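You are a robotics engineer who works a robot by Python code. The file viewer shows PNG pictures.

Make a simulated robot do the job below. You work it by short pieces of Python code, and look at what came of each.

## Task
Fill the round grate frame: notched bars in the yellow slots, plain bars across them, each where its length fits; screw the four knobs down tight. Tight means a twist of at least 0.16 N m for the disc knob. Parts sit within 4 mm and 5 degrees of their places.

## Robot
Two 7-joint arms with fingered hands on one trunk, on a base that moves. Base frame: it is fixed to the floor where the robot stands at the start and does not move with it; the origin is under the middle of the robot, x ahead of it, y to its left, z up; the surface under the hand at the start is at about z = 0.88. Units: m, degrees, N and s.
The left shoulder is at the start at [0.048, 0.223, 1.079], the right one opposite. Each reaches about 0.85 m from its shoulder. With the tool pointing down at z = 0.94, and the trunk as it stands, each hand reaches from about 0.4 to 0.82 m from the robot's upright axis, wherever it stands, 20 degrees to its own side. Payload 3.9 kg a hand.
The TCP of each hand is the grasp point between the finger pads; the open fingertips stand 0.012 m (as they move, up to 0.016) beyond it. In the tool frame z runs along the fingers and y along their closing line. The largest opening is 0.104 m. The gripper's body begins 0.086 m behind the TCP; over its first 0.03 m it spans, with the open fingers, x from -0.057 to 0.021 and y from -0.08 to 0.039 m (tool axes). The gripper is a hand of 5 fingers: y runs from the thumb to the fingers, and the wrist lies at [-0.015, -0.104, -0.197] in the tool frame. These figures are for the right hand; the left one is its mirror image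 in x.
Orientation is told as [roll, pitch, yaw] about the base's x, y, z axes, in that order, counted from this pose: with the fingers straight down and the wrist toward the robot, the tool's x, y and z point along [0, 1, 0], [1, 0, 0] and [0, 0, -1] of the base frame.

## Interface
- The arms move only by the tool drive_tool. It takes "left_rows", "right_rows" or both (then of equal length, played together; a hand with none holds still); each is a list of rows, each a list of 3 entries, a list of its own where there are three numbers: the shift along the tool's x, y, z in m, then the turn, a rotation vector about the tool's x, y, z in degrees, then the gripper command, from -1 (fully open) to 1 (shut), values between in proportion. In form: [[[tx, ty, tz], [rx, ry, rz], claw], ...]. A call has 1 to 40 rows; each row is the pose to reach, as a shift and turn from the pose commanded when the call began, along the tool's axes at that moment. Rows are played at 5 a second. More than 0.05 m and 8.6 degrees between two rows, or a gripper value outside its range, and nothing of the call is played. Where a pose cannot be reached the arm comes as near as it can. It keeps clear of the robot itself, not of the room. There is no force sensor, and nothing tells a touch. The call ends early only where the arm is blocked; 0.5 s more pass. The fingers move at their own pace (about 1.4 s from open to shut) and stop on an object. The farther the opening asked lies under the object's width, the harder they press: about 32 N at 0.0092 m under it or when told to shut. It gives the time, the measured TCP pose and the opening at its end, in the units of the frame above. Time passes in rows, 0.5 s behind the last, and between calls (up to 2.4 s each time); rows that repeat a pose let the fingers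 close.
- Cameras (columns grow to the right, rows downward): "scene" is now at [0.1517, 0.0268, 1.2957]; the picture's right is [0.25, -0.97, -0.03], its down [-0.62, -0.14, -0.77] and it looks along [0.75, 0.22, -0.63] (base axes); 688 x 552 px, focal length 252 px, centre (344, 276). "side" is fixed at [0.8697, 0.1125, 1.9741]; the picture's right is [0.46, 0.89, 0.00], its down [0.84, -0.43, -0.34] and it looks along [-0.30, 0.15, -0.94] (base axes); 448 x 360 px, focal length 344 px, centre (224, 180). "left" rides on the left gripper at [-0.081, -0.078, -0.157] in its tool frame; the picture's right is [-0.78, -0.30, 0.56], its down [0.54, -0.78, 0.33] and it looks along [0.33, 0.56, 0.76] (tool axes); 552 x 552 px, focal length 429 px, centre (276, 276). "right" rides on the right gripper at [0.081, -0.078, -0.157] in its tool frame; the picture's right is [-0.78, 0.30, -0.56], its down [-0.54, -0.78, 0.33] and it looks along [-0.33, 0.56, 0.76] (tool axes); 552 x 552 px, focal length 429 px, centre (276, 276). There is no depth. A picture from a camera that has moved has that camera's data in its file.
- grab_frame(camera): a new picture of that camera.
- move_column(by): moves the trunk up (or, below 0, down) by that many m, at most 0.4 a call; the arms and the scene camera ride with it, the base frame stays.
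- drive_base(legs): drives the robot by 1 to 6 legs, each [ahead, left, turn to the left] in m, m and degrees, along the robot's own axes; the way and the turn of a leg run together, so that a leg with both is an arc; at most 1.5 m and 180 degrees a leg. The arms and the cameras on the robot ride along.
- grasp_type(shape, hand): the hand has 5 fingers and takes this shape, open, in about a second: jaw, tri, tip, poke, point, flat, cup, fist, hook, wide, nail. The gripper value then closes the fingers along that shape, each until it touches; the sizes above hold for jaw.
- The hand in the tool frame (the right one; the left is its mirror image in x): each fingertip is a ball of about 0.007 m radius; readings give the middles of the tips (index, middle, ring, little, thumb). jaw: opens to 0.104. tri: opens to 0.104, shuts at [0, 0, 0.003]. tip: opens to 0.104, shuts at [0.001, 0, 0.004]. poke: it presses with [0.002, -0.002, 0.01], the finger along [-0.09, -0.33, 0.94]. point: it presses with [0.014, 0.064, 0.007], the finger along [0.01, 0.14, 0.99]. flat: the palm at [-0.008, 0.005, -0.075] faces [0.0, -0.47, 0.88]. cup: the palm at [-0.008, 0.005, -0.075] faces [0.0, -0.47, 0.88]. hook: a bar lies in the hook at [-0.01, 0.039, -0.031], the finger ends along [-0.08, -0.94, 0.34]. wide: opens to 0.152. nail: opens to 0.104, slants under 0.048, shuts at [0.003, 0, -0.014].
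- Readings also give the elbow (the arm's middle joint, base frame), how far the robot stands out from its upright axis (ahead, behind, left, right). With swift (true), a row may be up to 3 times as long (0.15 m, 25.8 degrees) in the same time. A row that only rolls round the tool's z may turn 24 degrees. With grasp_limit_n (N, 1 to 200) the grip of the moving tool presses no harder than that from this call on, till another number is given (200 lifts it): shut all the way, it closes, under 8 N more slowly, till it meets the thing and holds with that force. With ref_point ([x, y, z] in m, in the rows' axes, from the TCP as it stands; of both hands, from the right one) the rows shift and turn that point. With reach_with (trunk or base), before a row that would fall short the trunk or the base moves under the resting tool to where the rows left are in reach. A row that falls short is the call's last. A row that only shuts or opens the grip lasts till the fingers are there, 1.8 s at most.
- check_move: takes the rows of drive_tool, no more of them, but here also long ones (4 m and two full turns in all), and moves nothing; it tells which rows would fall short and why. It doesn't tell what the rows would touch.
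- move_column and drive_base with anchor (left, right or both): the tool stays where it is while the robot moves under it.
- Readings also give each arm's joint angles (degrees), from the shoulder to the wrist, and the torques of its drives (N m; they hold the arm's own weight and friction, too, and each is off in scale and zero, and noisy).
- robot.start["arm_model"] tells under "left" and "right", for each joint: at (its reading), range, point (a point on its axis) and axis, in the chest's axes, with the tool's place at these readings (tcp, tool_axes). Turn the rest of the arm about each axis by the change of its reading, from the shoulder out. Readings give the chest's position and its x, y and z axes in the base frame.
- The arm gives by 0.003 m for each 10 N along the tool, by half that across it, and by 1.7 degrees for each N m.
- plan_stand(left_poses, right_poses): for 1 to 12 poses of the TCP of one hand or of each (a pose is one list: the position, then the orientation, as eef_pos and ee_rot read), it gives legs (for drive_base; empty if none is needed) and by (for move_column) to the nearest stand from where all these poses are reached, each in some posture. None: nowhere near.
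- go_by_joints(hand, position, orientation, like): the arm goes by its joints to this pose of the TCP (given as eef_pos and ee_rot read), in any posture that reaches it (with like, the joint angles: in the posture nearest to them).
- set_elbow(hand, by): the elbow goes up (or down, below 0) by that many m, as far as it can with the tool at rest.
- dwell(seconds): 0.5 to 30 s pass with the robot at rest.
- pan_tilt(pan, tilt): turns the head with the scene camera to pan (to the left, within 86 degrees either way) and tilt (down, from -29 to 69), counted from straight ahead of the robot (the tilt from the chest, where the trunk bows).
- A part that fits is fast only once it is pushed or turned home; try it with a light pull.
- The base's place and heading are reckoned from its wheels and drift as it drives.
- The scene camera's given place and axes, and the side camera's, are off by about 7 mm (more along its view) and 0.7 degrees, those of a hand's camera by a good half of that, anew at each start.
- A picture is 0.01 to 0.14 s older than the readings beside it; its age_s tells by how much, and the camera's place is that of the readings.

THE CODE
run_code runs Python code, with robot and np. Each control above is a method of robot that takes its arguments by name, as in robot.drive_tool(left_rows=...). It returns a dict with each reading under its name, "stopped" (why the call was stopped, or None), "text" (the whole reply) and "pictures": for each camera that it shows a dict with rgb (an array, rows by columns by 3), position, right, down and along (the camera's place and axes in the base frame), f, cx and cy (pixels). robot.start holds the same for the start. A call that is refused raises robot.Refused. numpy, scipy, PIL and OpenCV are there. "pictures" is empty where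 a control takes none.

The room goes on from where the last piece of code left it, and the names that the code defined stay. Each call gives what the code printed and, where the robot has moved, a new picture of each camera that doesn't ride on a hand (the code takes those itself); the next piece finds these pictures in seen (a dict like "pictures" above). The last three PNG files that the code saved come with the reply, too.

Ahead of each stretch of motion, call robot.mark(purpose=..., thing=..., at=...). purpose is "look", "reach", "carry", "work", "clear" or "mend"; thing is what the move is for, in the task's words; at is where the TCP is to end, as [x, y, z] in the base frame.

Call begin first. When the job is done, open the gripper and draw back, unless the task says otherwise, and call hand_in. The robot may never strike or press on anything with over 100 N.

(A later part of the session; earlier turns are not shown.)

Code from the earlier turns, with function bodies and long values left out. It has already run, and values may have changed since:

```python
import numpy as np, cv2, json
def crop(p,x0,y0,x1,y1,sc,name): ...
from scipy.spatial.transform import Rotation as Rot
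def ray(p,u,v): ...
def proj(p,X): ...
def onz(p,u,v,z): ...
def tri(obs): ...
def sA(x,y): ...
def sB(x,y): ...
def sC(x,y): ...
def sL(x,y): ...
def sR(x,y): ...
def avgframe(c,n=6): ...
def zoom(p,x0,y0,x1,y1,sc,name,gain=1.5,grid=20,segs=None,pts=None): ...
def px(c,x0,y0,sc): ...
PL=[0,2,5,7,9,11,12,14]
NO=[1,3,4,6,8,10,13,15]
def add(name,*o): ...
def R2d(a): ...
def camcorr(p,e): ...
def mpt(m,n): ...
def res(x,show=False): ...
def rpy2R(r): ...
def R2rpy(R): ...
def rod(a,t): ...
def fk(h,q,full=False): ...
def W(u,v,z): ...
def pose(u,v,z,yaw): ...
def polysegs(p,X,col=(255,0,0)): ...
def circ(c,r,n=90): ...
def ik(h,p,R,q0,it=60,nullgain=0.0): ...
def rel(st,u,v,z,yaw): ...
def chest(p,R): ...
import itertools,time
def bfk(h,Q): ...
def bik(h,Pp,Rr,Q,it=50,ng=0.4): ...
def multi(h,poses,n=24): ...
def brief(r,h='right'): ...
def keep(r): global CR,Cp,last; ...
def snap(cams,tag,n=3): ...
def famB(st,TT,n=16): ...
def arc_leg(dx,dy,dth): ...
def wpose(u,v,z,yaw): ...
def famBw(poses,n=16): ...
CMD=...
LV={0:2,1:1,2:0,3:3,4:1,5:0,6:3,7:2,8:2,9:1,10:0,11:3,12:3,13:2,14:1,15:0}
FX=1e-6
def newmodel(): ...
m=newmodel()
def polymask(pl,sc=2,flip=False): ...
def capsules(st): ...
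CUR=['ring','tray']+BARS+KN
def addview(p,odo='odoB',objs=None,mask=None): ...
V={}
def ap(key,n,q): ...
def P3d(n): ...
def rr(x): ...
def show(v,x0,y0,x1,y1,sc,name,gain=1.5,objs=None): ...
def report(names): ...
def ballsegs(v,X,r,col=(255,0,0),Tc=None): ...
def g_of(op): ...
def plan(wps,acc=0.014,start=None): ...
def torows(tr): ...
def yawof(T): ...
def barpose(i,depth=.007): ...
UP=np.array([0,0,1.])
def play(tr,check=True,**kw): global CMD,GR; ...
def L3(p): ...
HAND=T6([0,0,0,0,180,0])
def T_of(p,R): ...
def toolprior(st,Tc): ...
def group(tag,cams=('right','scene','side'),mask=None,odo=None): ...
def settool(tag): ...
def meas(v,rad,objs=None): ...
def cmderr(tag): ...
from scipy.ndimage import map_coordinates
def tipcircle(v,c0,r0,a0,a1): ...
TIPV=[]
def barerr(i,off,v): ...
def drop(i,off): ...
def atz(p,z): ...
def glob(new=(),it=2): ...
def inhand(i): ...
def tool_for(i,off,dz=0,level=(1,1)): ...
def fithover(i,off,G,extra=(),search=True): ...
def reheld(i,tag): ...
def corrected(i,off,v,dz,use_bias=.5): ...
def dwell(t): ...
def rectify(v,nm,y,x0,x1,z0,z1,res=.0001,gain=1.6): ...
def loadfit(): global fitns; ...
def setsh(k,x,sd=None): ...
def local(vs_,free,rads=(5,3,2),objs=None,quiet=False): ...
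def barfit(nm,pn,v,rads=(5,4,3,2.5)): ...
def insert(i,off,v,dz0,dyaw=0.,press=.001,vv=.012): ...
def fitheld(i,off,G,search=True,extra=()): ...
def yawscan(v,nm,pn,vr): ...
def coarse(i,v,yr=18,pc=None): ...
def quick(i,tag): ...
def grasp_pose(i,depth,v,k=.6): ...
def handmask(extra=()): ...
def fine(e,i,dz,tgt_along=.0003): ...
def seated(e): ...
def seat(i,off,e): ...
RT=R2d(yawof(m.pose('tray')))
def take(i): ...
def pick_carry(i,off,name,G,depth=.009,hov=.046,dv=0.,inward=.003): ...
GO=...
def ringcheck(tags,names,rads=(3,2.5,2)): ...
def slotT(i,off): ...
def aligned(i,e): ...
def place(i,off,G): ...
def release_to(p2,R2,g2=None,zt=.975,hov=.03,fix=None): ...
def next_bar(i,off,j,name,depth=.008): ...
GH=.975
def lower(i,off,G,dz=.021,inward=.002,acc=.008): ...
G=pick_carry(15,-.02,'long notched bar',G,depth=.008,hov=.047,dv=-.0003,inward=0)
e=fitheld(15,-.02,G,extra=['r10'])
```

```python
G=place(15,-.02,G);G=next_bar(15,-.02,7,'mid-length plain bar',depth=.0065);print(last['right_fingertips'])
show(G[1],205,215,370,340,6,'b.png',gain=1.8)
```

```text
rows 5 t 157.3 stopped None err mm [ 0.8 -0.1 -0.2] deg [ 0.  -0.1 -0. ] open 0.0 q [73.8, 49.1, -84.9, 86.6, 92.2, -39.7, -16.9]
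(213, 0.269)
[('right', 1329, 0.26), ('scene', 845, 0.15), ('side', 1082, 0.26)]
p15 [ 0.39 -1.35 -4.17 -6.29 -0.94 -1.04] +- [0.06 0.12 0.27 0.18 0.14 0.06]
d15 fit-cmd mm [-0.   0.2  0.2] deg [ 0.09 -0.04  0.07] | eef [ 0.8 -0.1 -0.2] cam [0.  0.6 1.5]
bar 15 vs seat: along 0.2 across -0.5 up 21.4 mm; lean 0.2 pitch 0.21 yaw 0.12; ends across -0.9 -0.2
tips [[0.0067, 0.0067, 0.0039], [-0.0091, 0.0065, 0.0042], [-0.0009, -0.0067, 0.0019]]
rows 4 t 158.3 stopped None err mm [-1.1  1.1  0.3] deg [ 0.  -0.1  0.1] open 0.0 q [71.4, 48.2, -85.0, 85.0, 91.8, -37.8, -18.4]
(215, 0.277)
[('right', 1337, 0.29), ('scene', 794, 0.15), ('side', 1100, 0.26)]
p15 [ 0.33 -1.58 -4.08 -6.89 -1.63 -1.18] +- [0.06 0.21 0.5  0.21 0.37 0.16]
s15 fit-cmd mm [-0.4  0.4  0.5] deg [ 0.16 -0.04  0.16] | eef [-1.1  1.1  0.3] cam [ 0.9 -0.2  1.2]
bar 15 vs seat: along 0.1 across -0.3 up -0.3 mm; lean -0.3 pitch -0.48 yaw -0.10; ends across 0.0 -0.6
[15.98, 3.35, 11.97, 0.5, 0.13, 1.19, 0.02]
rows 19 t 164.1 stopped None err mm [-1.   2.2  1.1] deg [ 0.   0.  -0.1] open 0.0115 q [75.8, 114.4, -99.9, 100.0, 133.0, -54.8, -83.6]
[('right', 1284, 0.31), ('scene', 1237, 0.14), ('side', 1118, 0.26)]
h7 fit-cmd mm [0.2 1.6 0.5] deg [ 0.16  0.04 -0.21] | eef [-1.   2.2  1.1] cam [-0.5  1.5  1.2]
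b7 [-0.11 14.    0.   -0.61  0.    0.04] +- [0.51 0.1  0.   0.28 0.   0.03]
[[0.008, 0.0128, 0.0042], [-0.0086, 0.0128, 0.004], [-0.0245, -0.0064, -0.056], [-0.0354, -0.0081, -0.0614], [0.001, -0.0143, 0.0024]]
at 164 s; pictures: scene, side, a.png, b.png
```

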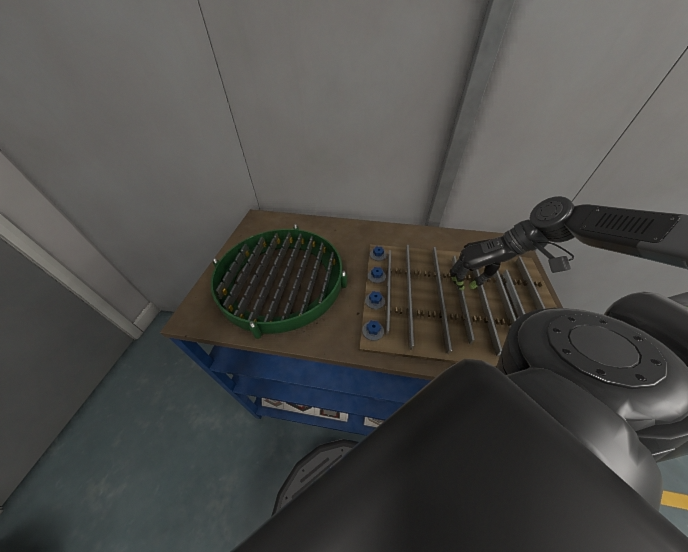

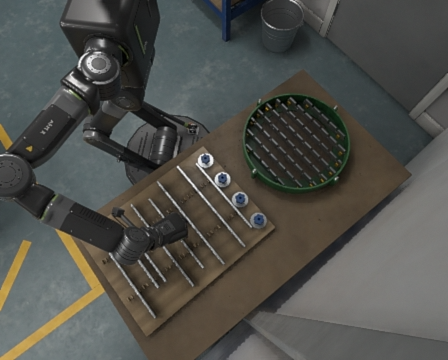

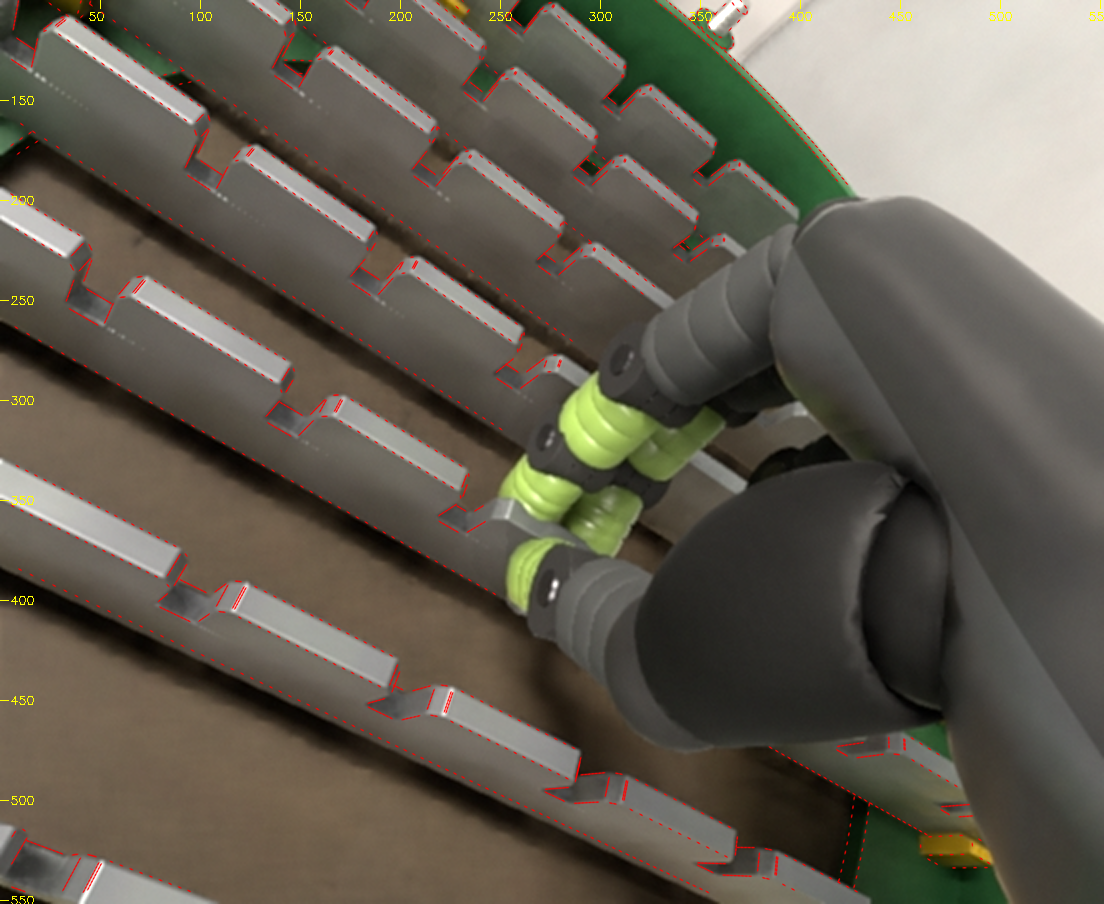

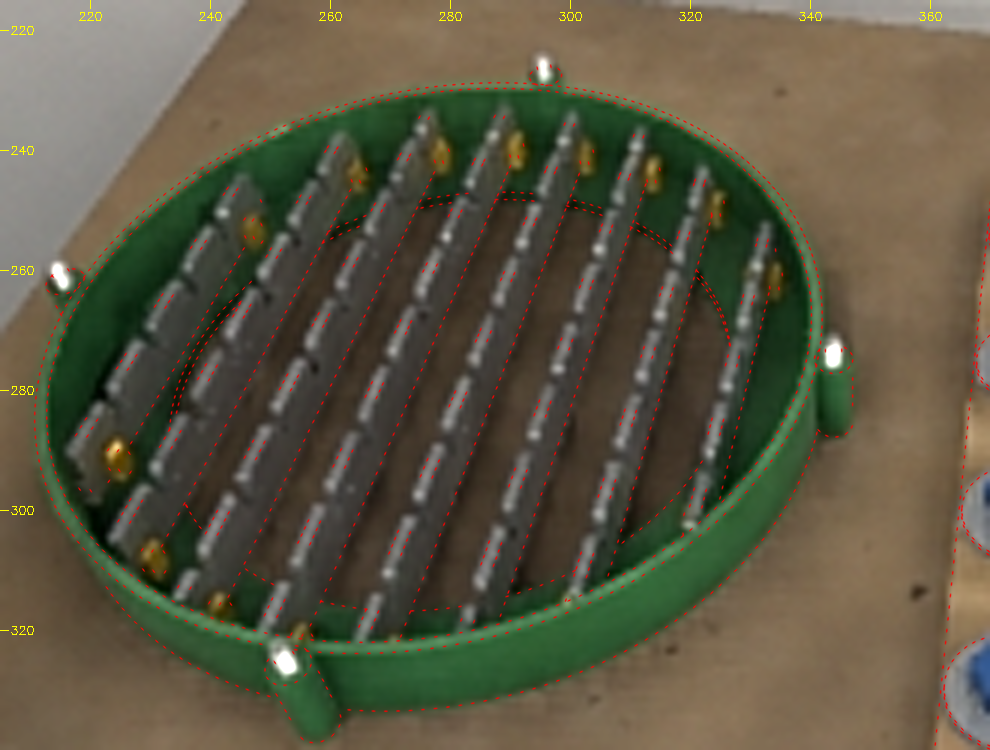

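```python
t0=time.time()
dh=.032-m.sh('hN');setsh('hN',.032,.0005);setsh('hP',.022,.0005);setsh('nd',.014,.0005);setsh('hk',m.sh('hk')+dh,.002);setsh('hd',m.sh('hd')+dh,.002)
m.val['tray'][2]-=dh;m.mu['tray'][2]=m.val['tray'][2]
SEATZ=0.
RB=[f'r{i}' for i in NO]
for n in RB:m.val[n][2]=m.mu[n][2]=m.sh('hl');m.val[n][3:5]=0;m.sd[n][:]=[.002,.0015,.0003,1.,.1,.5]
for n in list(m.obj):
    if n[0]=='h' and n!='hand' and m.obj[n][1][0]=='p':m.val[n][2]-=dh;m.mu[n][2]-=dh
for j,k in enumerate(SK):
    if k[:2]=='su' or k in('tt','hk0','sl','st','sg','sh','tu','tv0','tv1','rb','Hb','rh','ak','rk','rd'):m.mu['shape'][j]=m.val['shape'][j];m.sd['shape'][j]=FX
KEY=[V[k] for k in[('start','right'),('up','right'),('start','left'),('up','left'),('start','scene'),('stand','right'),('over6','right'),('h6','right'),('h13','right'),('c8','right'),('s8','right'),('c4','right'),('s4','right'),('h3','right'),('s3','right'),('c1','right'),('s10','right'),('c15','right'),('s15','right'),('h7','right'),('h7','scene'),('h7','side'),('h15','right')]]
def meas(v,rad,objs=None,step=None): m.measure(v,rad=rad*(1 if v['cam'] in('left','right') else .6),step=step or (5 if v['cam'] in('left','right') else 3),objs=objs)
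for rad in(3,2.2):
    for v in KEY:meas(v,rad,step=8)
    m.solve(KEY+TIPV,it=2,c=.7);print(time.time()-t0)
report(['shape','m_right','m_scene','ring','tray']+[f'b{i}' for i in PL])
for n in RB:print(n,np.round((m.val[n]-m.mu[n])*[1e3,1e3,1e3,1,1,1],2))
```

```text
58.07064366340637
109.61133027076721
{'th': 2.6, 'hP': 21.3, 'hN': 31.5, 'pn': 40.0, 'tw': 14.4, 'nw': 3.6, 'nd': 14.0, 'LP0': 171.9, 'LP1': 161.7, 'LP2': 140.2, 'LP3': 100.0, 'LN0': 170.8, 'LN1': 160.3, 'LN2': 140.3, 'LN3': 100.0, 'Ro': 179.9, 'Ri': 174.9, 'Hr': 45.3, 'Rl': 134.8, 'hl': 5.3, 'sg': 3.6, 'st': 4.7, 'sh': 16.1, 'sl': 5.1, 'su00': 160.3, 'su01': 160.2, 'su10': 150.3, 'su11': 150.1, 'su20': 128.6, 'su21': 128.4, 'su30': 78.2, 'su31': 78.1, 'rs': 186.8, 'rst': 3.2, 'Hs': 56.8, 'rb': 8.8, 'Hb': 45.8, 'rd': 26.0, 'hd': 3.7, 'hk': 23.6, 'hk0': 10.0, 'rh': 3.8, 'rk': 15.2, 'ak': -1.3, 'tu': 184.1, 'tv0': 268.2, 'tv1': -229.9, 'tt': 10.0}
m_right [-1.96 -5.52  9.85 -0.24  0.09  0.34] +- [0.24 0.26 0.39 0.03 0.03 0.03]
m_scene [-0.8   3.8  -4.42  0.09 -0.59  0.13] +- [0.84 1.06 0.74 0.11 0.1  0.1 ]
ring [516.01 549.39 882.49  -0.02   0.02  10.43] +- [0.29 0.28 0.39 0.02 0.03 0.04]
tray [603.63  38.   894.42  -0.01  -0.05  10.76] +- [0.34 0.31 0.4  0.02 0.03 0.04]
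b0 [  0.56 206.42   0.     0.58   0.     0.06] +- [0.26 0.19 0.   0.4  0.   0.05]
b2 [  0.59 151.82   0.     1.18   0.     0.07] +- [0.23 0.16 0.   0.3  0.   0.04]
b5 [ 0.53 69.04  0.    0.16  0.    0.05] +- [0.46 0.14 0.   0.15 0.   0.03]
b7 [ 0.55 14.06  0.    0.15  0.    0.05] +- [0.2  0.15 0.   0.2  0.   0.03]
b9 [  0.53 -40.93   0.     0.24   0.     0.06] +- [0.29 0.15 0.   0.18 0.   0.04]
b11 [  0.61 -95.78   0.     0.53   0.     0.07] +- [0.26 0.2  0.   0.39 0.   0.06]
b12 [   0.6  -123.33    0.      0.29    0.      0.08] +- [0.28 0.19 0.   0.35 0.   0.06]
b14 [   0.41 -178.47    0.      0.02    0.      0.05] +- [0.5  0.16 0.   0.21 0.   0.03]
r1 [-0.02  0.47  0.43  0.32 -0.05 -0.14]
r3 [0.92 1.06 0.59 1.39 0.01 0.05]
r4 [ 0.14  0.58  0.1  -0.14 -0.1   0.04]
r6 [ 0.1   0.    0.37 -0.81  0.01  0.23]
r8 [ 0.15  0.44  0.57  0.26 -0.05  0.04]
r10 [ 0.19 -0.17  0.26 -0.22 -0.01 -0.09]
r13 [ 0.21  0.51  0.17 -0.08 -0.06  0.09]
r15 [ 0.5   0.47  0.13  0.26 -0.03  0.11]
at 164 s; pictures: none, as the robot has not moved
```

```python
for n in RB:m.mu[n][:]=m.val[n];m.sd[n][:]=[.001,.0005,.0003,.5,.1,.2]
def slotT(i,off):
    if i in NO: return m.pose('ring')@T6([0,off,m.sh('hl'),0,0,0])
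    return m.pose('ring')@T6([off+.00025,0,m.sh('hl')+.0003+m.sh('hN')-m.sh('nd'),0,0,-90])
def take(i,Tt=None):
    Tb=np.linalg.inv((T_of(*CMD) if Tt is None else Tt)@HAND)@m.pose(f'b{i}');e=toe(Tb);d=-e[2]-.0035
    m.addobj(f'p{i}',None,'hand',[e[0],-.0008,-.0040,-5,-.3,0],[.0007,.0008,.0008,3,1.5,3])
    m.addobj(f'h{i}',m.obj[f'b{i}'][0],f'p{i}',[0,0,-d,0,0,0],FX);CUR.remove(f'b{i}');CUR.append(f'h{i}')
def pick_plain(i,off,name,G,depth=.0065,hov=.029,dv=0.,inward=.002):
    pg,Rg=grasp_pose(i,depth,G[0],k=.5);pg=pg+RT@[0,dv,0]
    tr=plan([dict(p=pg,R=Rg,v=.012)]);tr.append((pg,Rg,GH))
    robot.mark(purpose='reach',thing=name,at=L3(pg));r=play(tr);print('tips',[r['right_fingertips'][j] for j in(0,1,4)])
    v=group(f'g{i}',cams=('right',))[0];local([v],[],rads=(3,2),objs=[o for o in v['objs'] if o!=f'b{i}']);cmderr(f'g{i}')
    take(i,m.tool(v));p,R=tool_for(i,off-np.sign(off)*inward,hov)
    tr=plan([dict(p=pg+UP*.016,v=.012,b=0),dict(p=atz(pg,.985),v=.03),dict(p=atz(p,.985),R=R),dict(p=p,v=.016)],acc=.012)
    robot.mark(purpose='carry',thing=name,at=L3(p-UP*hov));r=play(tr);f=r['right_fingertips'];print('tips',[f[j] for j in(0,1,4)])
    return group(f'c{i}')
G=[V['h7',c] for c in('right','scene','side')]
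G=pick_plain(7,.10,'mid-length plain bar',G);e=fitheld(7,.10,G)
show(G[0],0,0,552,552,2,'a.png',gain=1.4);show(G[1],205,190,370,340,6,'b.png',gain=1.7,objs=['h7']);show(G[2],235,85,360,200,7,'c.png',gain=1.6,objs=['h7'])
```

```text
rows 4 t 166.0 stopped None err mm [-0.9  0.4 -2.1] deg [ 0.2  0.  -0.3] open 0.0 q [76.5, 112.0, -105.9, 98.2, 134.9, -50.6, -87.6]
tips [[0.0082, 0.007, 0.0044], [-0.0078, 0.0065, 0.0038], [0.0005, -0.0073, 0.0034]]
[('right', 1066, 0.23)]
g7 fit-cmd mm [0.2 1.4 0.4] deg [ 0.07  0.02 -0.16] | eef [-0.9  0.4 -2.1] cam [0.5 3.  0.3]
rows 20 t 170.7 stopped None err mm [ 0.1  2.1 -0. ] deg [-0.3 -0.1  0.1] open 0.0 q [71.0, 26.3, -72.6, 70.4, 29.1, -87.4, 84.3]
tips [[0.0089, 0.006, 0.0041], [-0.0085, 0.0073, 0.0032], [-0.0008, -0.0056, 0.0032]]
(147, 0.09)
[('right', 842, 0.21), ('scene', 662, 0.13), ('side', 1035, 0.25)]
p7 [-0.48  0.39 -3.42 -4.18 -0.61  0.36] +- [0.65 0.19 0.43 0.19 0.25 0.11]
c7 fit-cmd mm [0.7 0.7 0.4] deg [-0.33 -0.21  0.15] | eef [ 0.1  2.1 -0. ] cam [1.7 1.7 2. ]
bar 7 vs seat: along -0.6 across 0.2 up 30.1 mm; lean 1.0 pitch -0.71 yaw 0.48; ends across -1.0 1.4
at 171 s; pictures: scene, side, a.png, b.png, c.png
```

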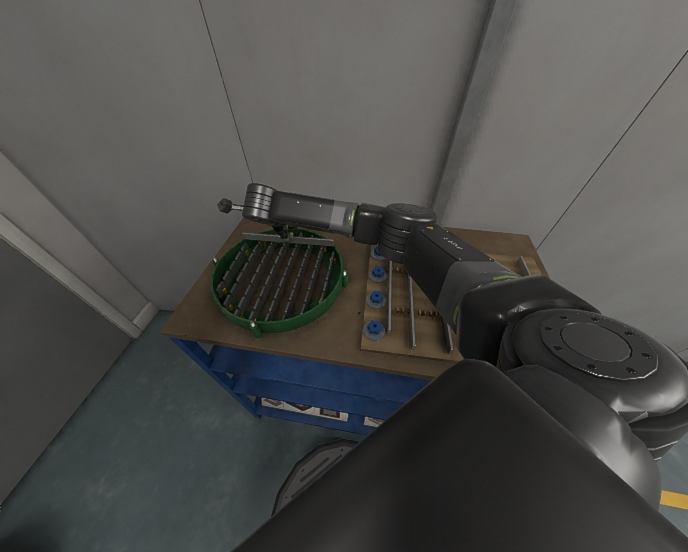

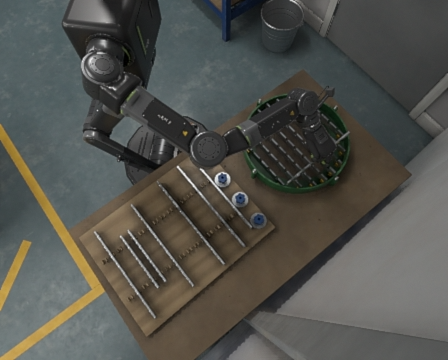

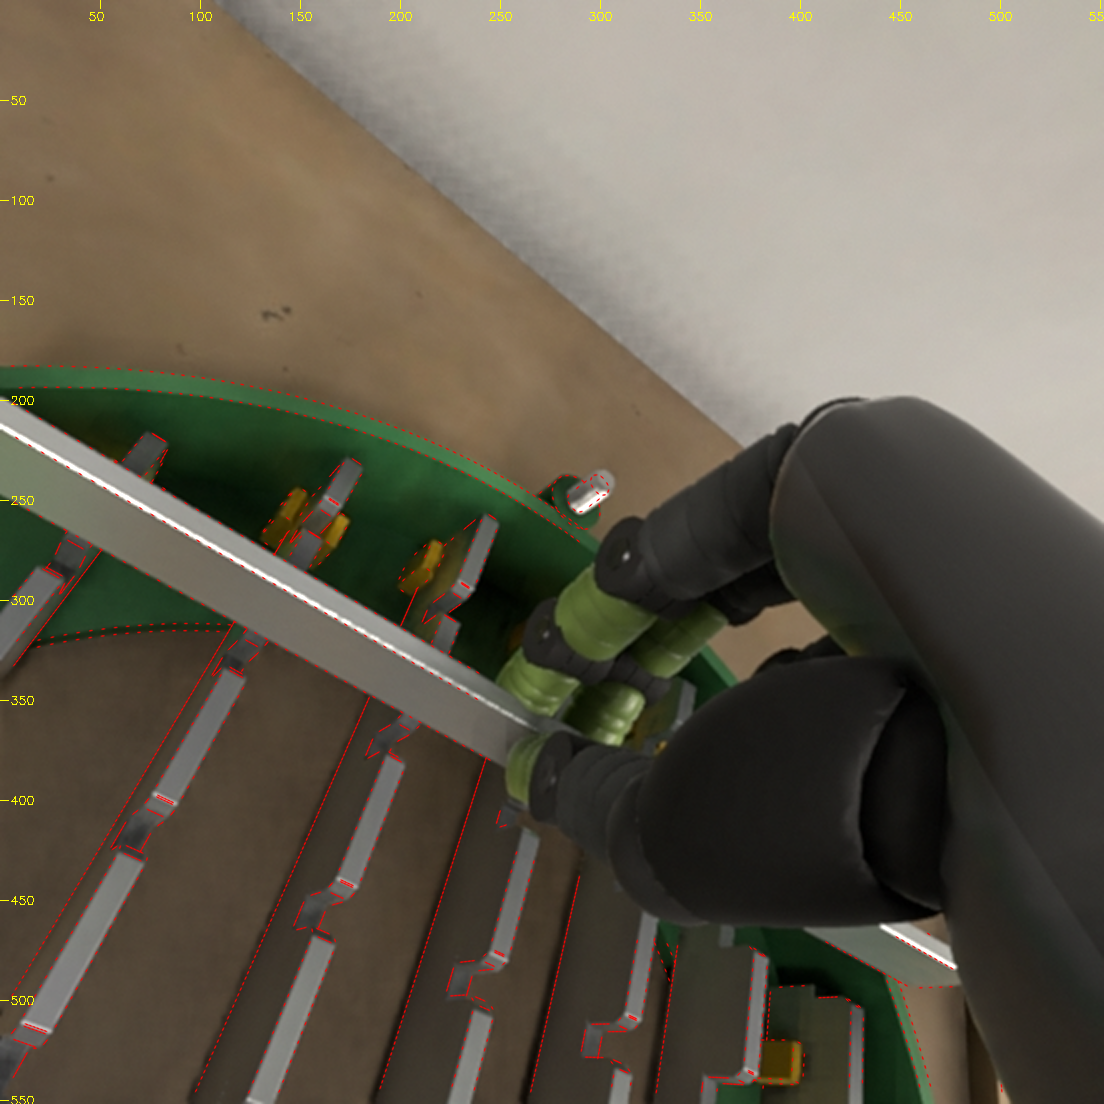

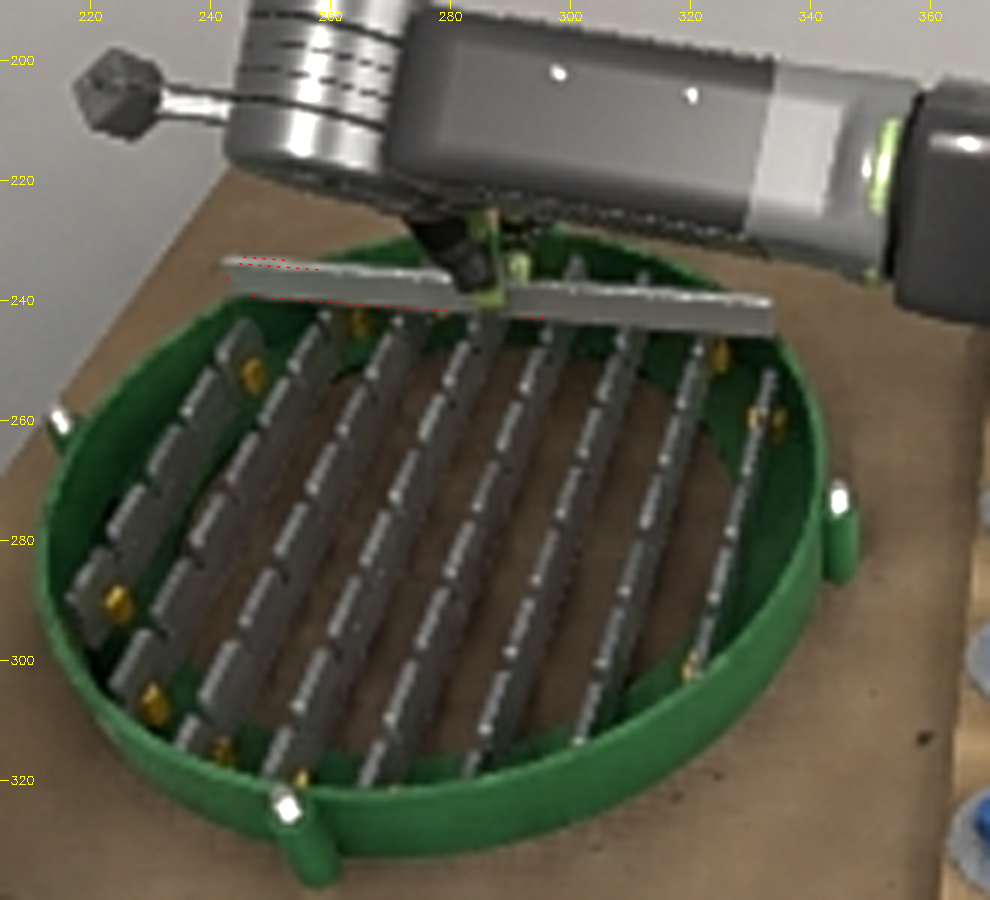

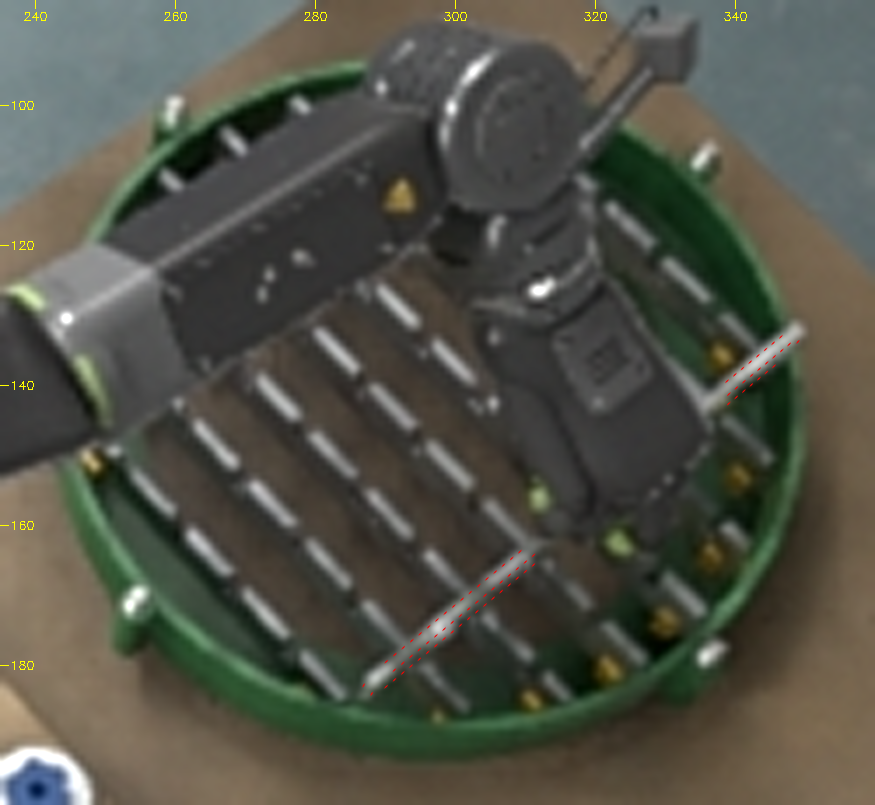

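```python
def ends(i,G,nm=None,verbose=True):
    nm=nm or f'h{i}';L=m.sh(f'LP{LV[i]}');h=m.sh('hP');th=m.sh('th');out={}
    for v in G:
        Tl=np.linalg.inv(m.pose(nm,v))@m.cam(v);im=v['rgb'].astype(np.float32);ch=im[...,2]-.45*im[...,0];c=v['cam']
        pts=[(0,h)] if c=='side' else [(-th,z) for z in((.006,.011,.016) if c=='scene' else(.003,.006,.009))]
        ds=np.arange(-.012,.01201,.00025);o=[]
        for sg in(-1,1):
            pf=0;ok=True
            for y,z in pts:
                uv=m.prj(v,np.c_[sg*(L+ds),np.full(len(ds),y),np.full(len(ds),z)],Tl)
                if uv.min()<1 or uv[:,0].max()>im.shape[1]-1 or uv[:,1].max()>im.shape[0]-1:ok=False;break
                if c=='right' and v['mask'][uv[30:66,1].astype(int),uv[30:66,0].astype(int)].any():ok=False;break
                pf=pf+map_coordinates(ch,[uv[:,1]-.5,uv[:,0]-.5],order=3)/len(pts)
            if not ok:o.append((np.nan,0));continue
            w=3 if c=='right' else 9;g=np.r_[np.zeros(w),pf[:-2*w]-pf[2*w:],np.zeros(w)];g[np.abs(ds)>.0065]=0;j=g.argmax();k=np.arange(max(0,j-w),min(len(ds),j+w+1));ww=np.maximum(g[k]-.6*g[j],0)
            o.append((sg*(ds[k]@ww)/max(ww.sum(),1e-9),g[j]))
        out[c]=o
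    if verbose:print('end shifts mm (contrast):',{c:[(round(a*1e3,1),int(b)) for a,b in o] for c,o in out.items()})
    return out
ends(7,G);
for t in('h7','h15'):
    for j in(0,2,5):ends(j,[V[t,'scene'],V[t,'side']],nm=f'b{j}')
show(G[0],390,440,510,520,8,'a.png',gain=1.4,objs=['h7'])
```

```text
end shifts mm (contrast): {'right': [(nan, 0), (np.float64(-0.8), 5)], 'scene': [(np.float64(0.5), 8), (np.float64(2.4), 10)], 'side': [(np.float64(0.2), 29), (np.float64(1.9), 28)]}
end shifts mm (contrast): {'scene': [(np.float64(4.4), 12), (np.float64(5.3), 7)], 'side': [(np.float64(-0.8), 68), (np.float64(-0.7), 54)]}
end shifts mm (contrast): {'scene': [(np.float64(2.3), 21), (np.float64(5.2), 7)], 'side': [(np.float64(-0.7), 78), (np.float64(-1.0), 47)]}
end shifts mm (contrast): {'scene': [(np.float64(-0.2), 17), (np.float64(5.4), 8)], 'side': [(np.float64(0.0), 40), (np.float64(-1.3), 44)]}
end shifts mm (contrast): {'scene': [(np.float64(5.2), 11), (np.float64(5.3), 6)], 'side': [(np.float64(-0.8), 69), (np.float64(-1.0), 50)]}
end shifts mm (contrast): {'scene': [(np.float64(4.4), 22), (np.float64(5.3), 6)], 'side': [(np.float64(-0.7), 80), (np.float64(-0.9), 48)]}
end shifts mm (contrast): {'scene': [(np.float64(2.2), 21), (np.float64(5.5), 7)], 'side': [(np.float64(0.1), 38), (np.float64(-1.5), 42)]}
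at 171 s; pictures: a.png
```

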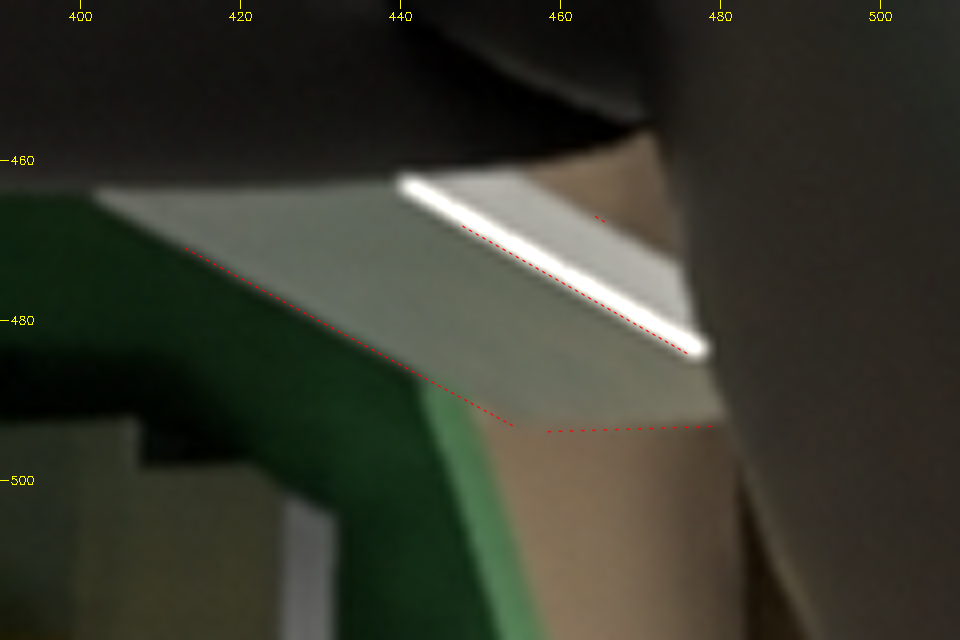

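```python
s_=open('fit.py').read()
s_=s_.replace("else:w[i]=np.array([-.7,0,1.])*sg;wt[i]*=.6","else:w[i]=(np.array([-.7,0,1.]) if v['cam']!='right' or b!=2 or a!=0 else np.array([-1.,.6,.4]))*sg;wt[i]*=.6")
open('fit.py','w').write(s_);loadfit()
def lowerP(i,off,G,dz=.0175,inward=.0015,dx=0.):
    p,R=corrected(i,off,G[0],0);Rs=slotT(i,off)[:3,:3];sg=-np.sign(off);p=p+Rs@[dx,0,0]
    r=play(plan([dict(p=p+UP*.0245+Rs@[0,sg*inward,0],R=R,v=.005,b=.002),dict(p=p+UP*.020+Rs@[0,sg*inward,0],v=.005,b=.001),dict(p=p+UP*dz,v=.005)],acc=.006))
    reheld(i,'b');G=group(f'd{i}');e=fitheld(i,off,G);ends(i,G);print('tips',[r['right_fingertips'][j] for j in(0,1,4)]);return G,e
G,e=lowerP(7,.10,G,dx=-.0004);show(G[0],0,150,552,552,2,'a.png',gain=1.4)
```

```text
rows 3 t 172.6 stopped None err mm [ 1.4 -2.2  0.2] deg [-0.  -0.3 -0.1] open 0.0 q [69.6, 26.6, -72.2, 70.4, 28.7, -86.3, 85.3]
(130, 0.099)
[('right', 861, 0.24), ('scene', 645, 0.13), ('side', 1032, 0.25)]
p7 [-0.64  0.28 -3.48 -4.08 -0.61 -0.03] +- [0.62 0.18 0.41 0.19 0.21 0.09]
d7 fit-cmd mm [ 0.6 -2.4 -0.2] deg [-0.05 -0.37 -0.05] | eef [ 1.4 -2.2  0.2] cam [ 0.4 -1.4  0.6]
bar 7 vs seat: along 2.2 across -0.3 up 17.2 mm; lean 0.4 pitch 0.10 yaw -0.51; ends across 1.0 -1.5
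end shifts mm (contrast): {'right': [(nan, 0), (np.float64(-0.1), 10)], 'scene': [(np.float64(0.6), 15), (np.float64(2.1), 11)], 'side': [(np.float64(0.2), 25), (np.float64(1.2), 27)]}
tips [[0.0082, 0.0081, 0.0044], [-0.0071, 0.007, 0.0043], [-0.0008, -0.0056, 0.0032]]
at 173 s; pictures: scene, side, a.png
```

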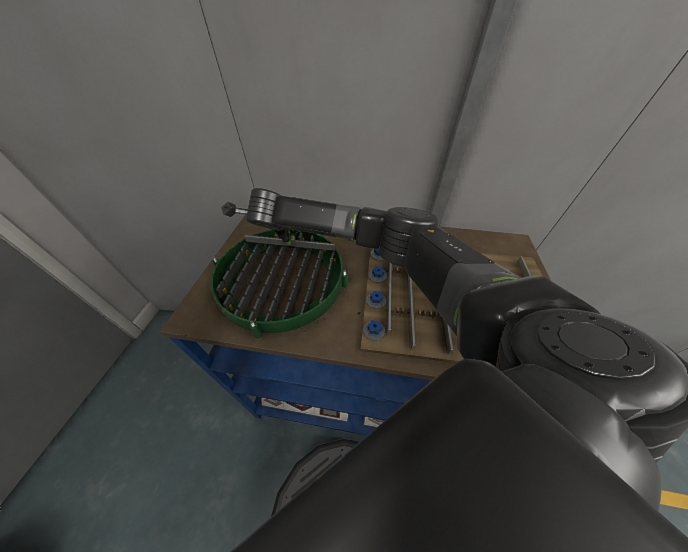

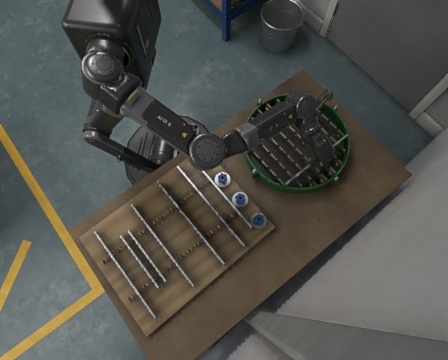

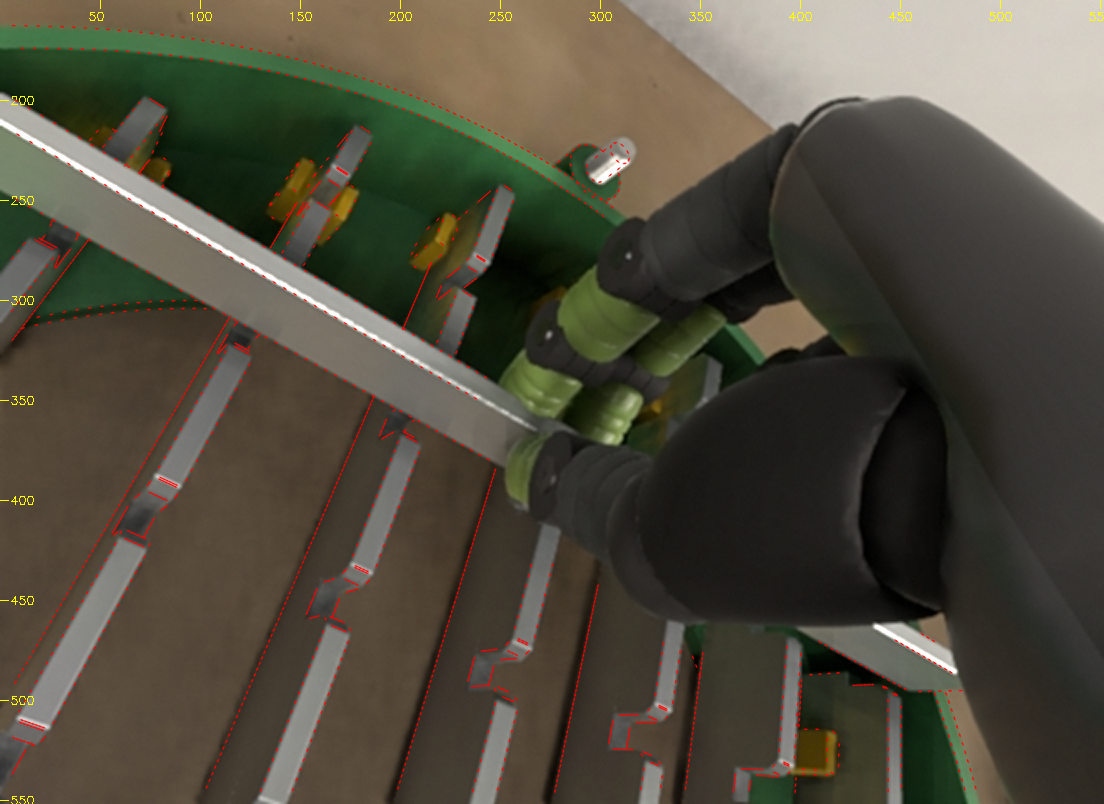

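```python
def seatP(i,off,e,G,kb=.35):
    v=G[0];T=m.tool(v);Rs=slotT(i,off)[:3,:3];ep=Rs.T@(T[:3,3]-CMD[0]);er=Rot.from_matrix(T[:3,:3]@CMD[1].T).as_rotvec(degrees=True)
    ec=e[:3]-(1-kb)*ep;p=CMD[0]-Rs@ec*[1,1,0]-UP*(e[2]-ep[2]);R=R2d(-(e[5]-(1-kb)*er[2])*.9)@CMD[1]
    r=play(plan([dict(p=p+UP*.0145,R=R,v=.005,b=0),dict(p=p-UP*.0003,v=.006)],acc=.006))
    reheld(i,'s');G=group(f's{i}');e=fitheld(i,off,G,search=False);ends(i,G);print(r['right_joint torques']);return G,e
G,e=seatP(7,.10,e,G);show(G[0],0,150,552,552,2,'a.png',gain=1.4)
```

```text
rows 4 t 173.6 stopped None err mm [ 1.2 -0.1  0.1] deg [-0.1 -0.2 -0. ] open 0.0 q [68.2, 25.9, -72.5, 68.6, 27.8, -84.1, 85.4]
(117, 0.101)
[('right', 847, 0.23), ('scene', 600, 0.13), ('side', 1029, 0.25)]
p7 [-0.59  0.2  -3.18 -4.23 -0.74 -0.09] +- [0.65 0.19 0.43 0.24 0.24 0.11]
s7 fit-cmd mm [ 0.4 -0.6  0.7] deg [-0.07 -0.35  0.04] | eef [ 1.2 -0.1  0.1] cam [-0.3  0.4  0.9]
bar 7 vs seat: along -0.2 across 0.1 up 0.7 mm; lean 0.2 pitch -0.05 yaw -0.05; ends across 0.2 -0.0
end shifts mm (contrast): {'right': [(nan, 0), (np.float64(-0.5), 5)], 'scene': [(np.float64(1.4), 9), (np.float64(1.8), 15)], 'side': [(np.float64(0.1), 33), (np.float64(0.7), 17)]}
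[17.65, 2.2, 8.23, 2.03, -0.95, -0.03, 0.06]
at 174 s; pictures: scene, side, a.png
```

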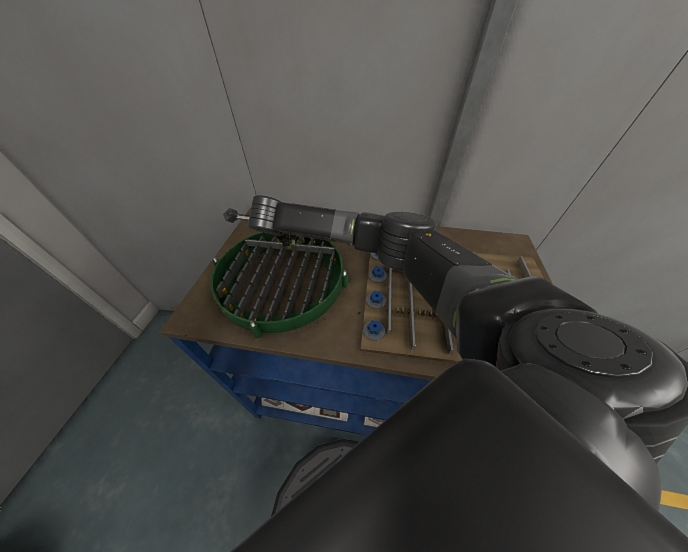

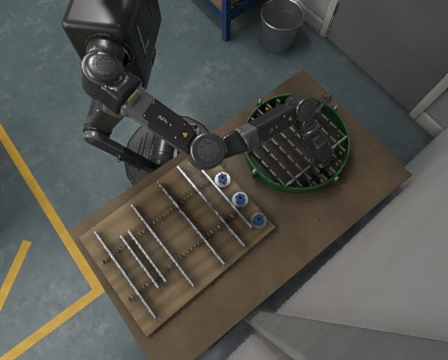

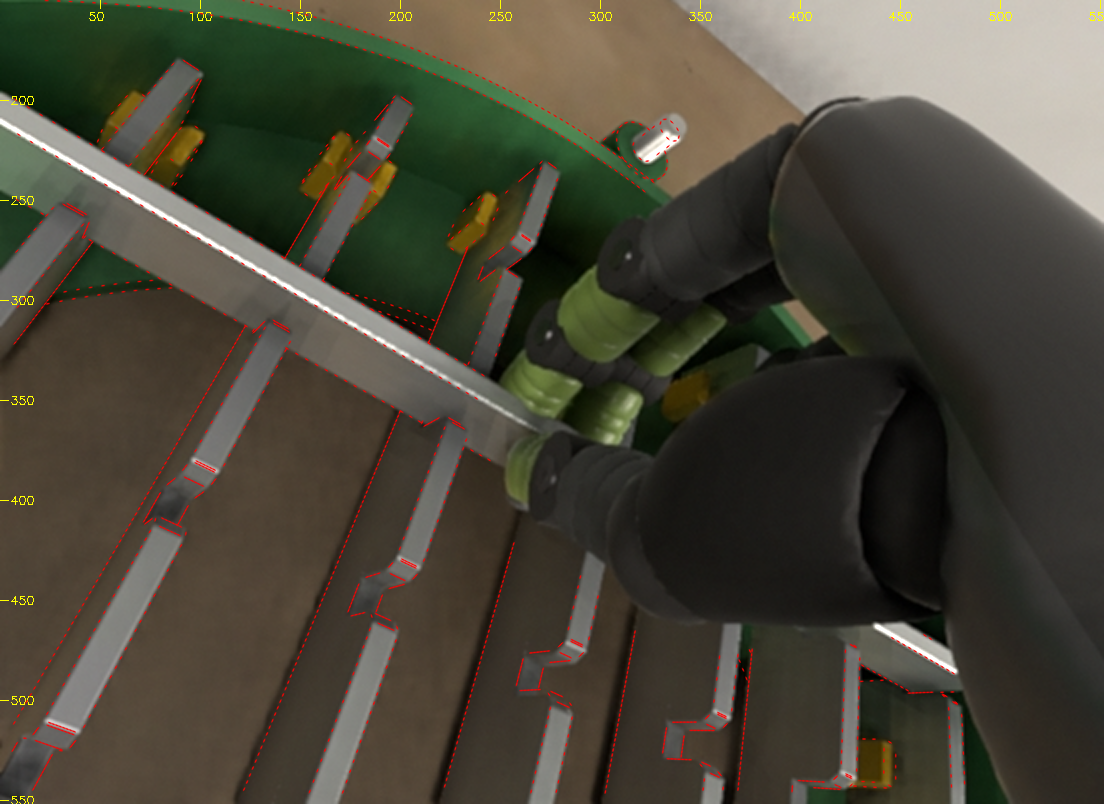

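```python
def release_to(p2,R2,g2=None,zt=.972,hov=.028,fix=None):
    p,R=CMD;g2=GO if g2 is None else g2;tr=[(p,R,GO)]
    tr+=plan([dict(p=p+UP*.018,v=.014,b=0),dict(p=atz(p,zt+.005),v=.03),dict(p=atz(p2,zt),R=R2,g=g2),dict(p=p2+UP*hov,v=.016)],start=(p,R,GO),acc=.010)
    return tr
def next_plain(i,off,j,name,depth=.0065):
    p2,R2_=barpose(j,depth);robot.mark(purpose='reach',thing=name,at=L3(p2))
    r=play(release_to(p2,R2_));drop(i,off);G=group(f'h{j}');local(G,[],rads=(3,2));cmderr(f'h{j}');return G
def pick_plain(i,off,name,G,depth=.0065,hov=.029,dv=0.,inward=.002):
    pg,Rg=grasp_pose(i,depth,G[0],k=.25);pg=pg+RT@[0,dv,0]
    tr=plan([dict(p=pg,R=Rg,v=.012)]);tr.append((pg,Rg,GH))
    robot.mark(purpose='reach',thing=name,at=L3(pg));r=play(tr);print('tips',[r['right_fingertips'][j] for j in(0,1,4)])
    v=group(f'g{i}',cams=('right',))[0];local([v],[],rads=(3,2),objs=[o for o in v['objs'] if o!=f'b{i}']);cmderr(f'g{i}')
    take(i,m.tool(v));p,R=tool_for(i,off-np.sign(off)*inward,hov)
    tr=plan([dict(p=pg+UP*.016,v=.012,b=0),dict(p=atz(pg,.985),v=.03,b=.04),dict(p=atz(p,.985),R=R,b=.04),dict(p=p,v=.012)],acc=.007)
    robot.mark(purpose='carry',thing=name,at=L3(p-UP*hov));r=play(tr);f=r['right_fingertips'];print('tips',[f[j] for j in(0,1,4)])
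    return group(f'c{i}')
G=next_plain(7,.10,12,'short plain bar');show(G[1],205,215,370,340,5,'b.png',gain=1.8,objs=['r7'])
G=pick_plain(12,.14,'short plain bar',G);e=fitheld(12,.14,G);ends(12,G)
show(G[0],0,150,552,552,2,'a.png',gain=1.4)
```

```text
rows 24 t 180.3 stopped None err mm [-0.   1.5  0.1] deg [ 0.1  0.  -0.3] open 0.0151 q [82.0, 119.0, -106.1, 79.4, 138.1, -72.1, -103.0]
[('right', 1290, 0.19), ('scene', 1216, 0.14), ('side', 1219, 0.25)]
h12 fit-cmd mm [-0.3  1.2  1.7] deg [ 0.07  0.11 -0.28] | eef [-0.   1.5  0.1] cam [0.4 2.2 0.4]
rows 4 t 182.6 stopped None err mm [-0.1  0.2  1.7] deg [ 0.3 -0.  -0.2] open 0.0001 q [84.6, 117.2, -112.2, 77.2, 139.6, -69.6, -106.3]
tips [[0.0077, 0.0065, 0.0037], [-0.0082, 0.0067, 0.0028], [0.0004, -0.008, 0.0017]]
[('right', 1042, 0.24)]
g12 fit-cmd mm [-0.4  0.8  2.7] deg [ 0.3   0.04 -0.29] | eef [-0.1  0.2  1.7] cam [-0.6  1.4  3. ]
rows 25 t 188.2 stopped None err mm [-0.2  1.  -0. ] deg [0.1 0.1 0.3] open 0.0001 q [70.0, 24.2, -66.8, 61.1, 26.3, -82.1, 77.1]
tips [[0.009, 0.0052, 0.0043], [-0.0087, 0.0059, 0.0034], [-0.001, -0.0076, 0.0014]]
(108, 0.096)
[('right', 748, 0.27), ('scene', 738, 0.13), ('side', 967, 0.24)]
p12 [ 0.06 -1.52 -4.29 -4.52 -0.91  1.21] +- [0.15 0.22 0.52 0.21 0.47 0.19]
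c12 fit-cmd mm [-0.4  0.5 -0.5] deg [ 0.16 -0.03  0.26] | eef [-0.2  1.  -0. ] cam [-0.8  2.  -0.7]
bar 12 vs seat: along -0.6 across -2.8 up 28.1 mm; lean 0.5 pitch -0.57 yaw 1.41; ends across -5.3 -0.4
end shifts mm (contrast): {'right': [(nan, 0), (nan, 0)], 'scene': [(np.float64(-0.2), 16), (np.float64(1.1), 15)], 'side': [(np.float64(-1.6), 31), (np.float64(1.6), 26)]}
at 188 s; pictures: scene, side, b.png, a.png
```

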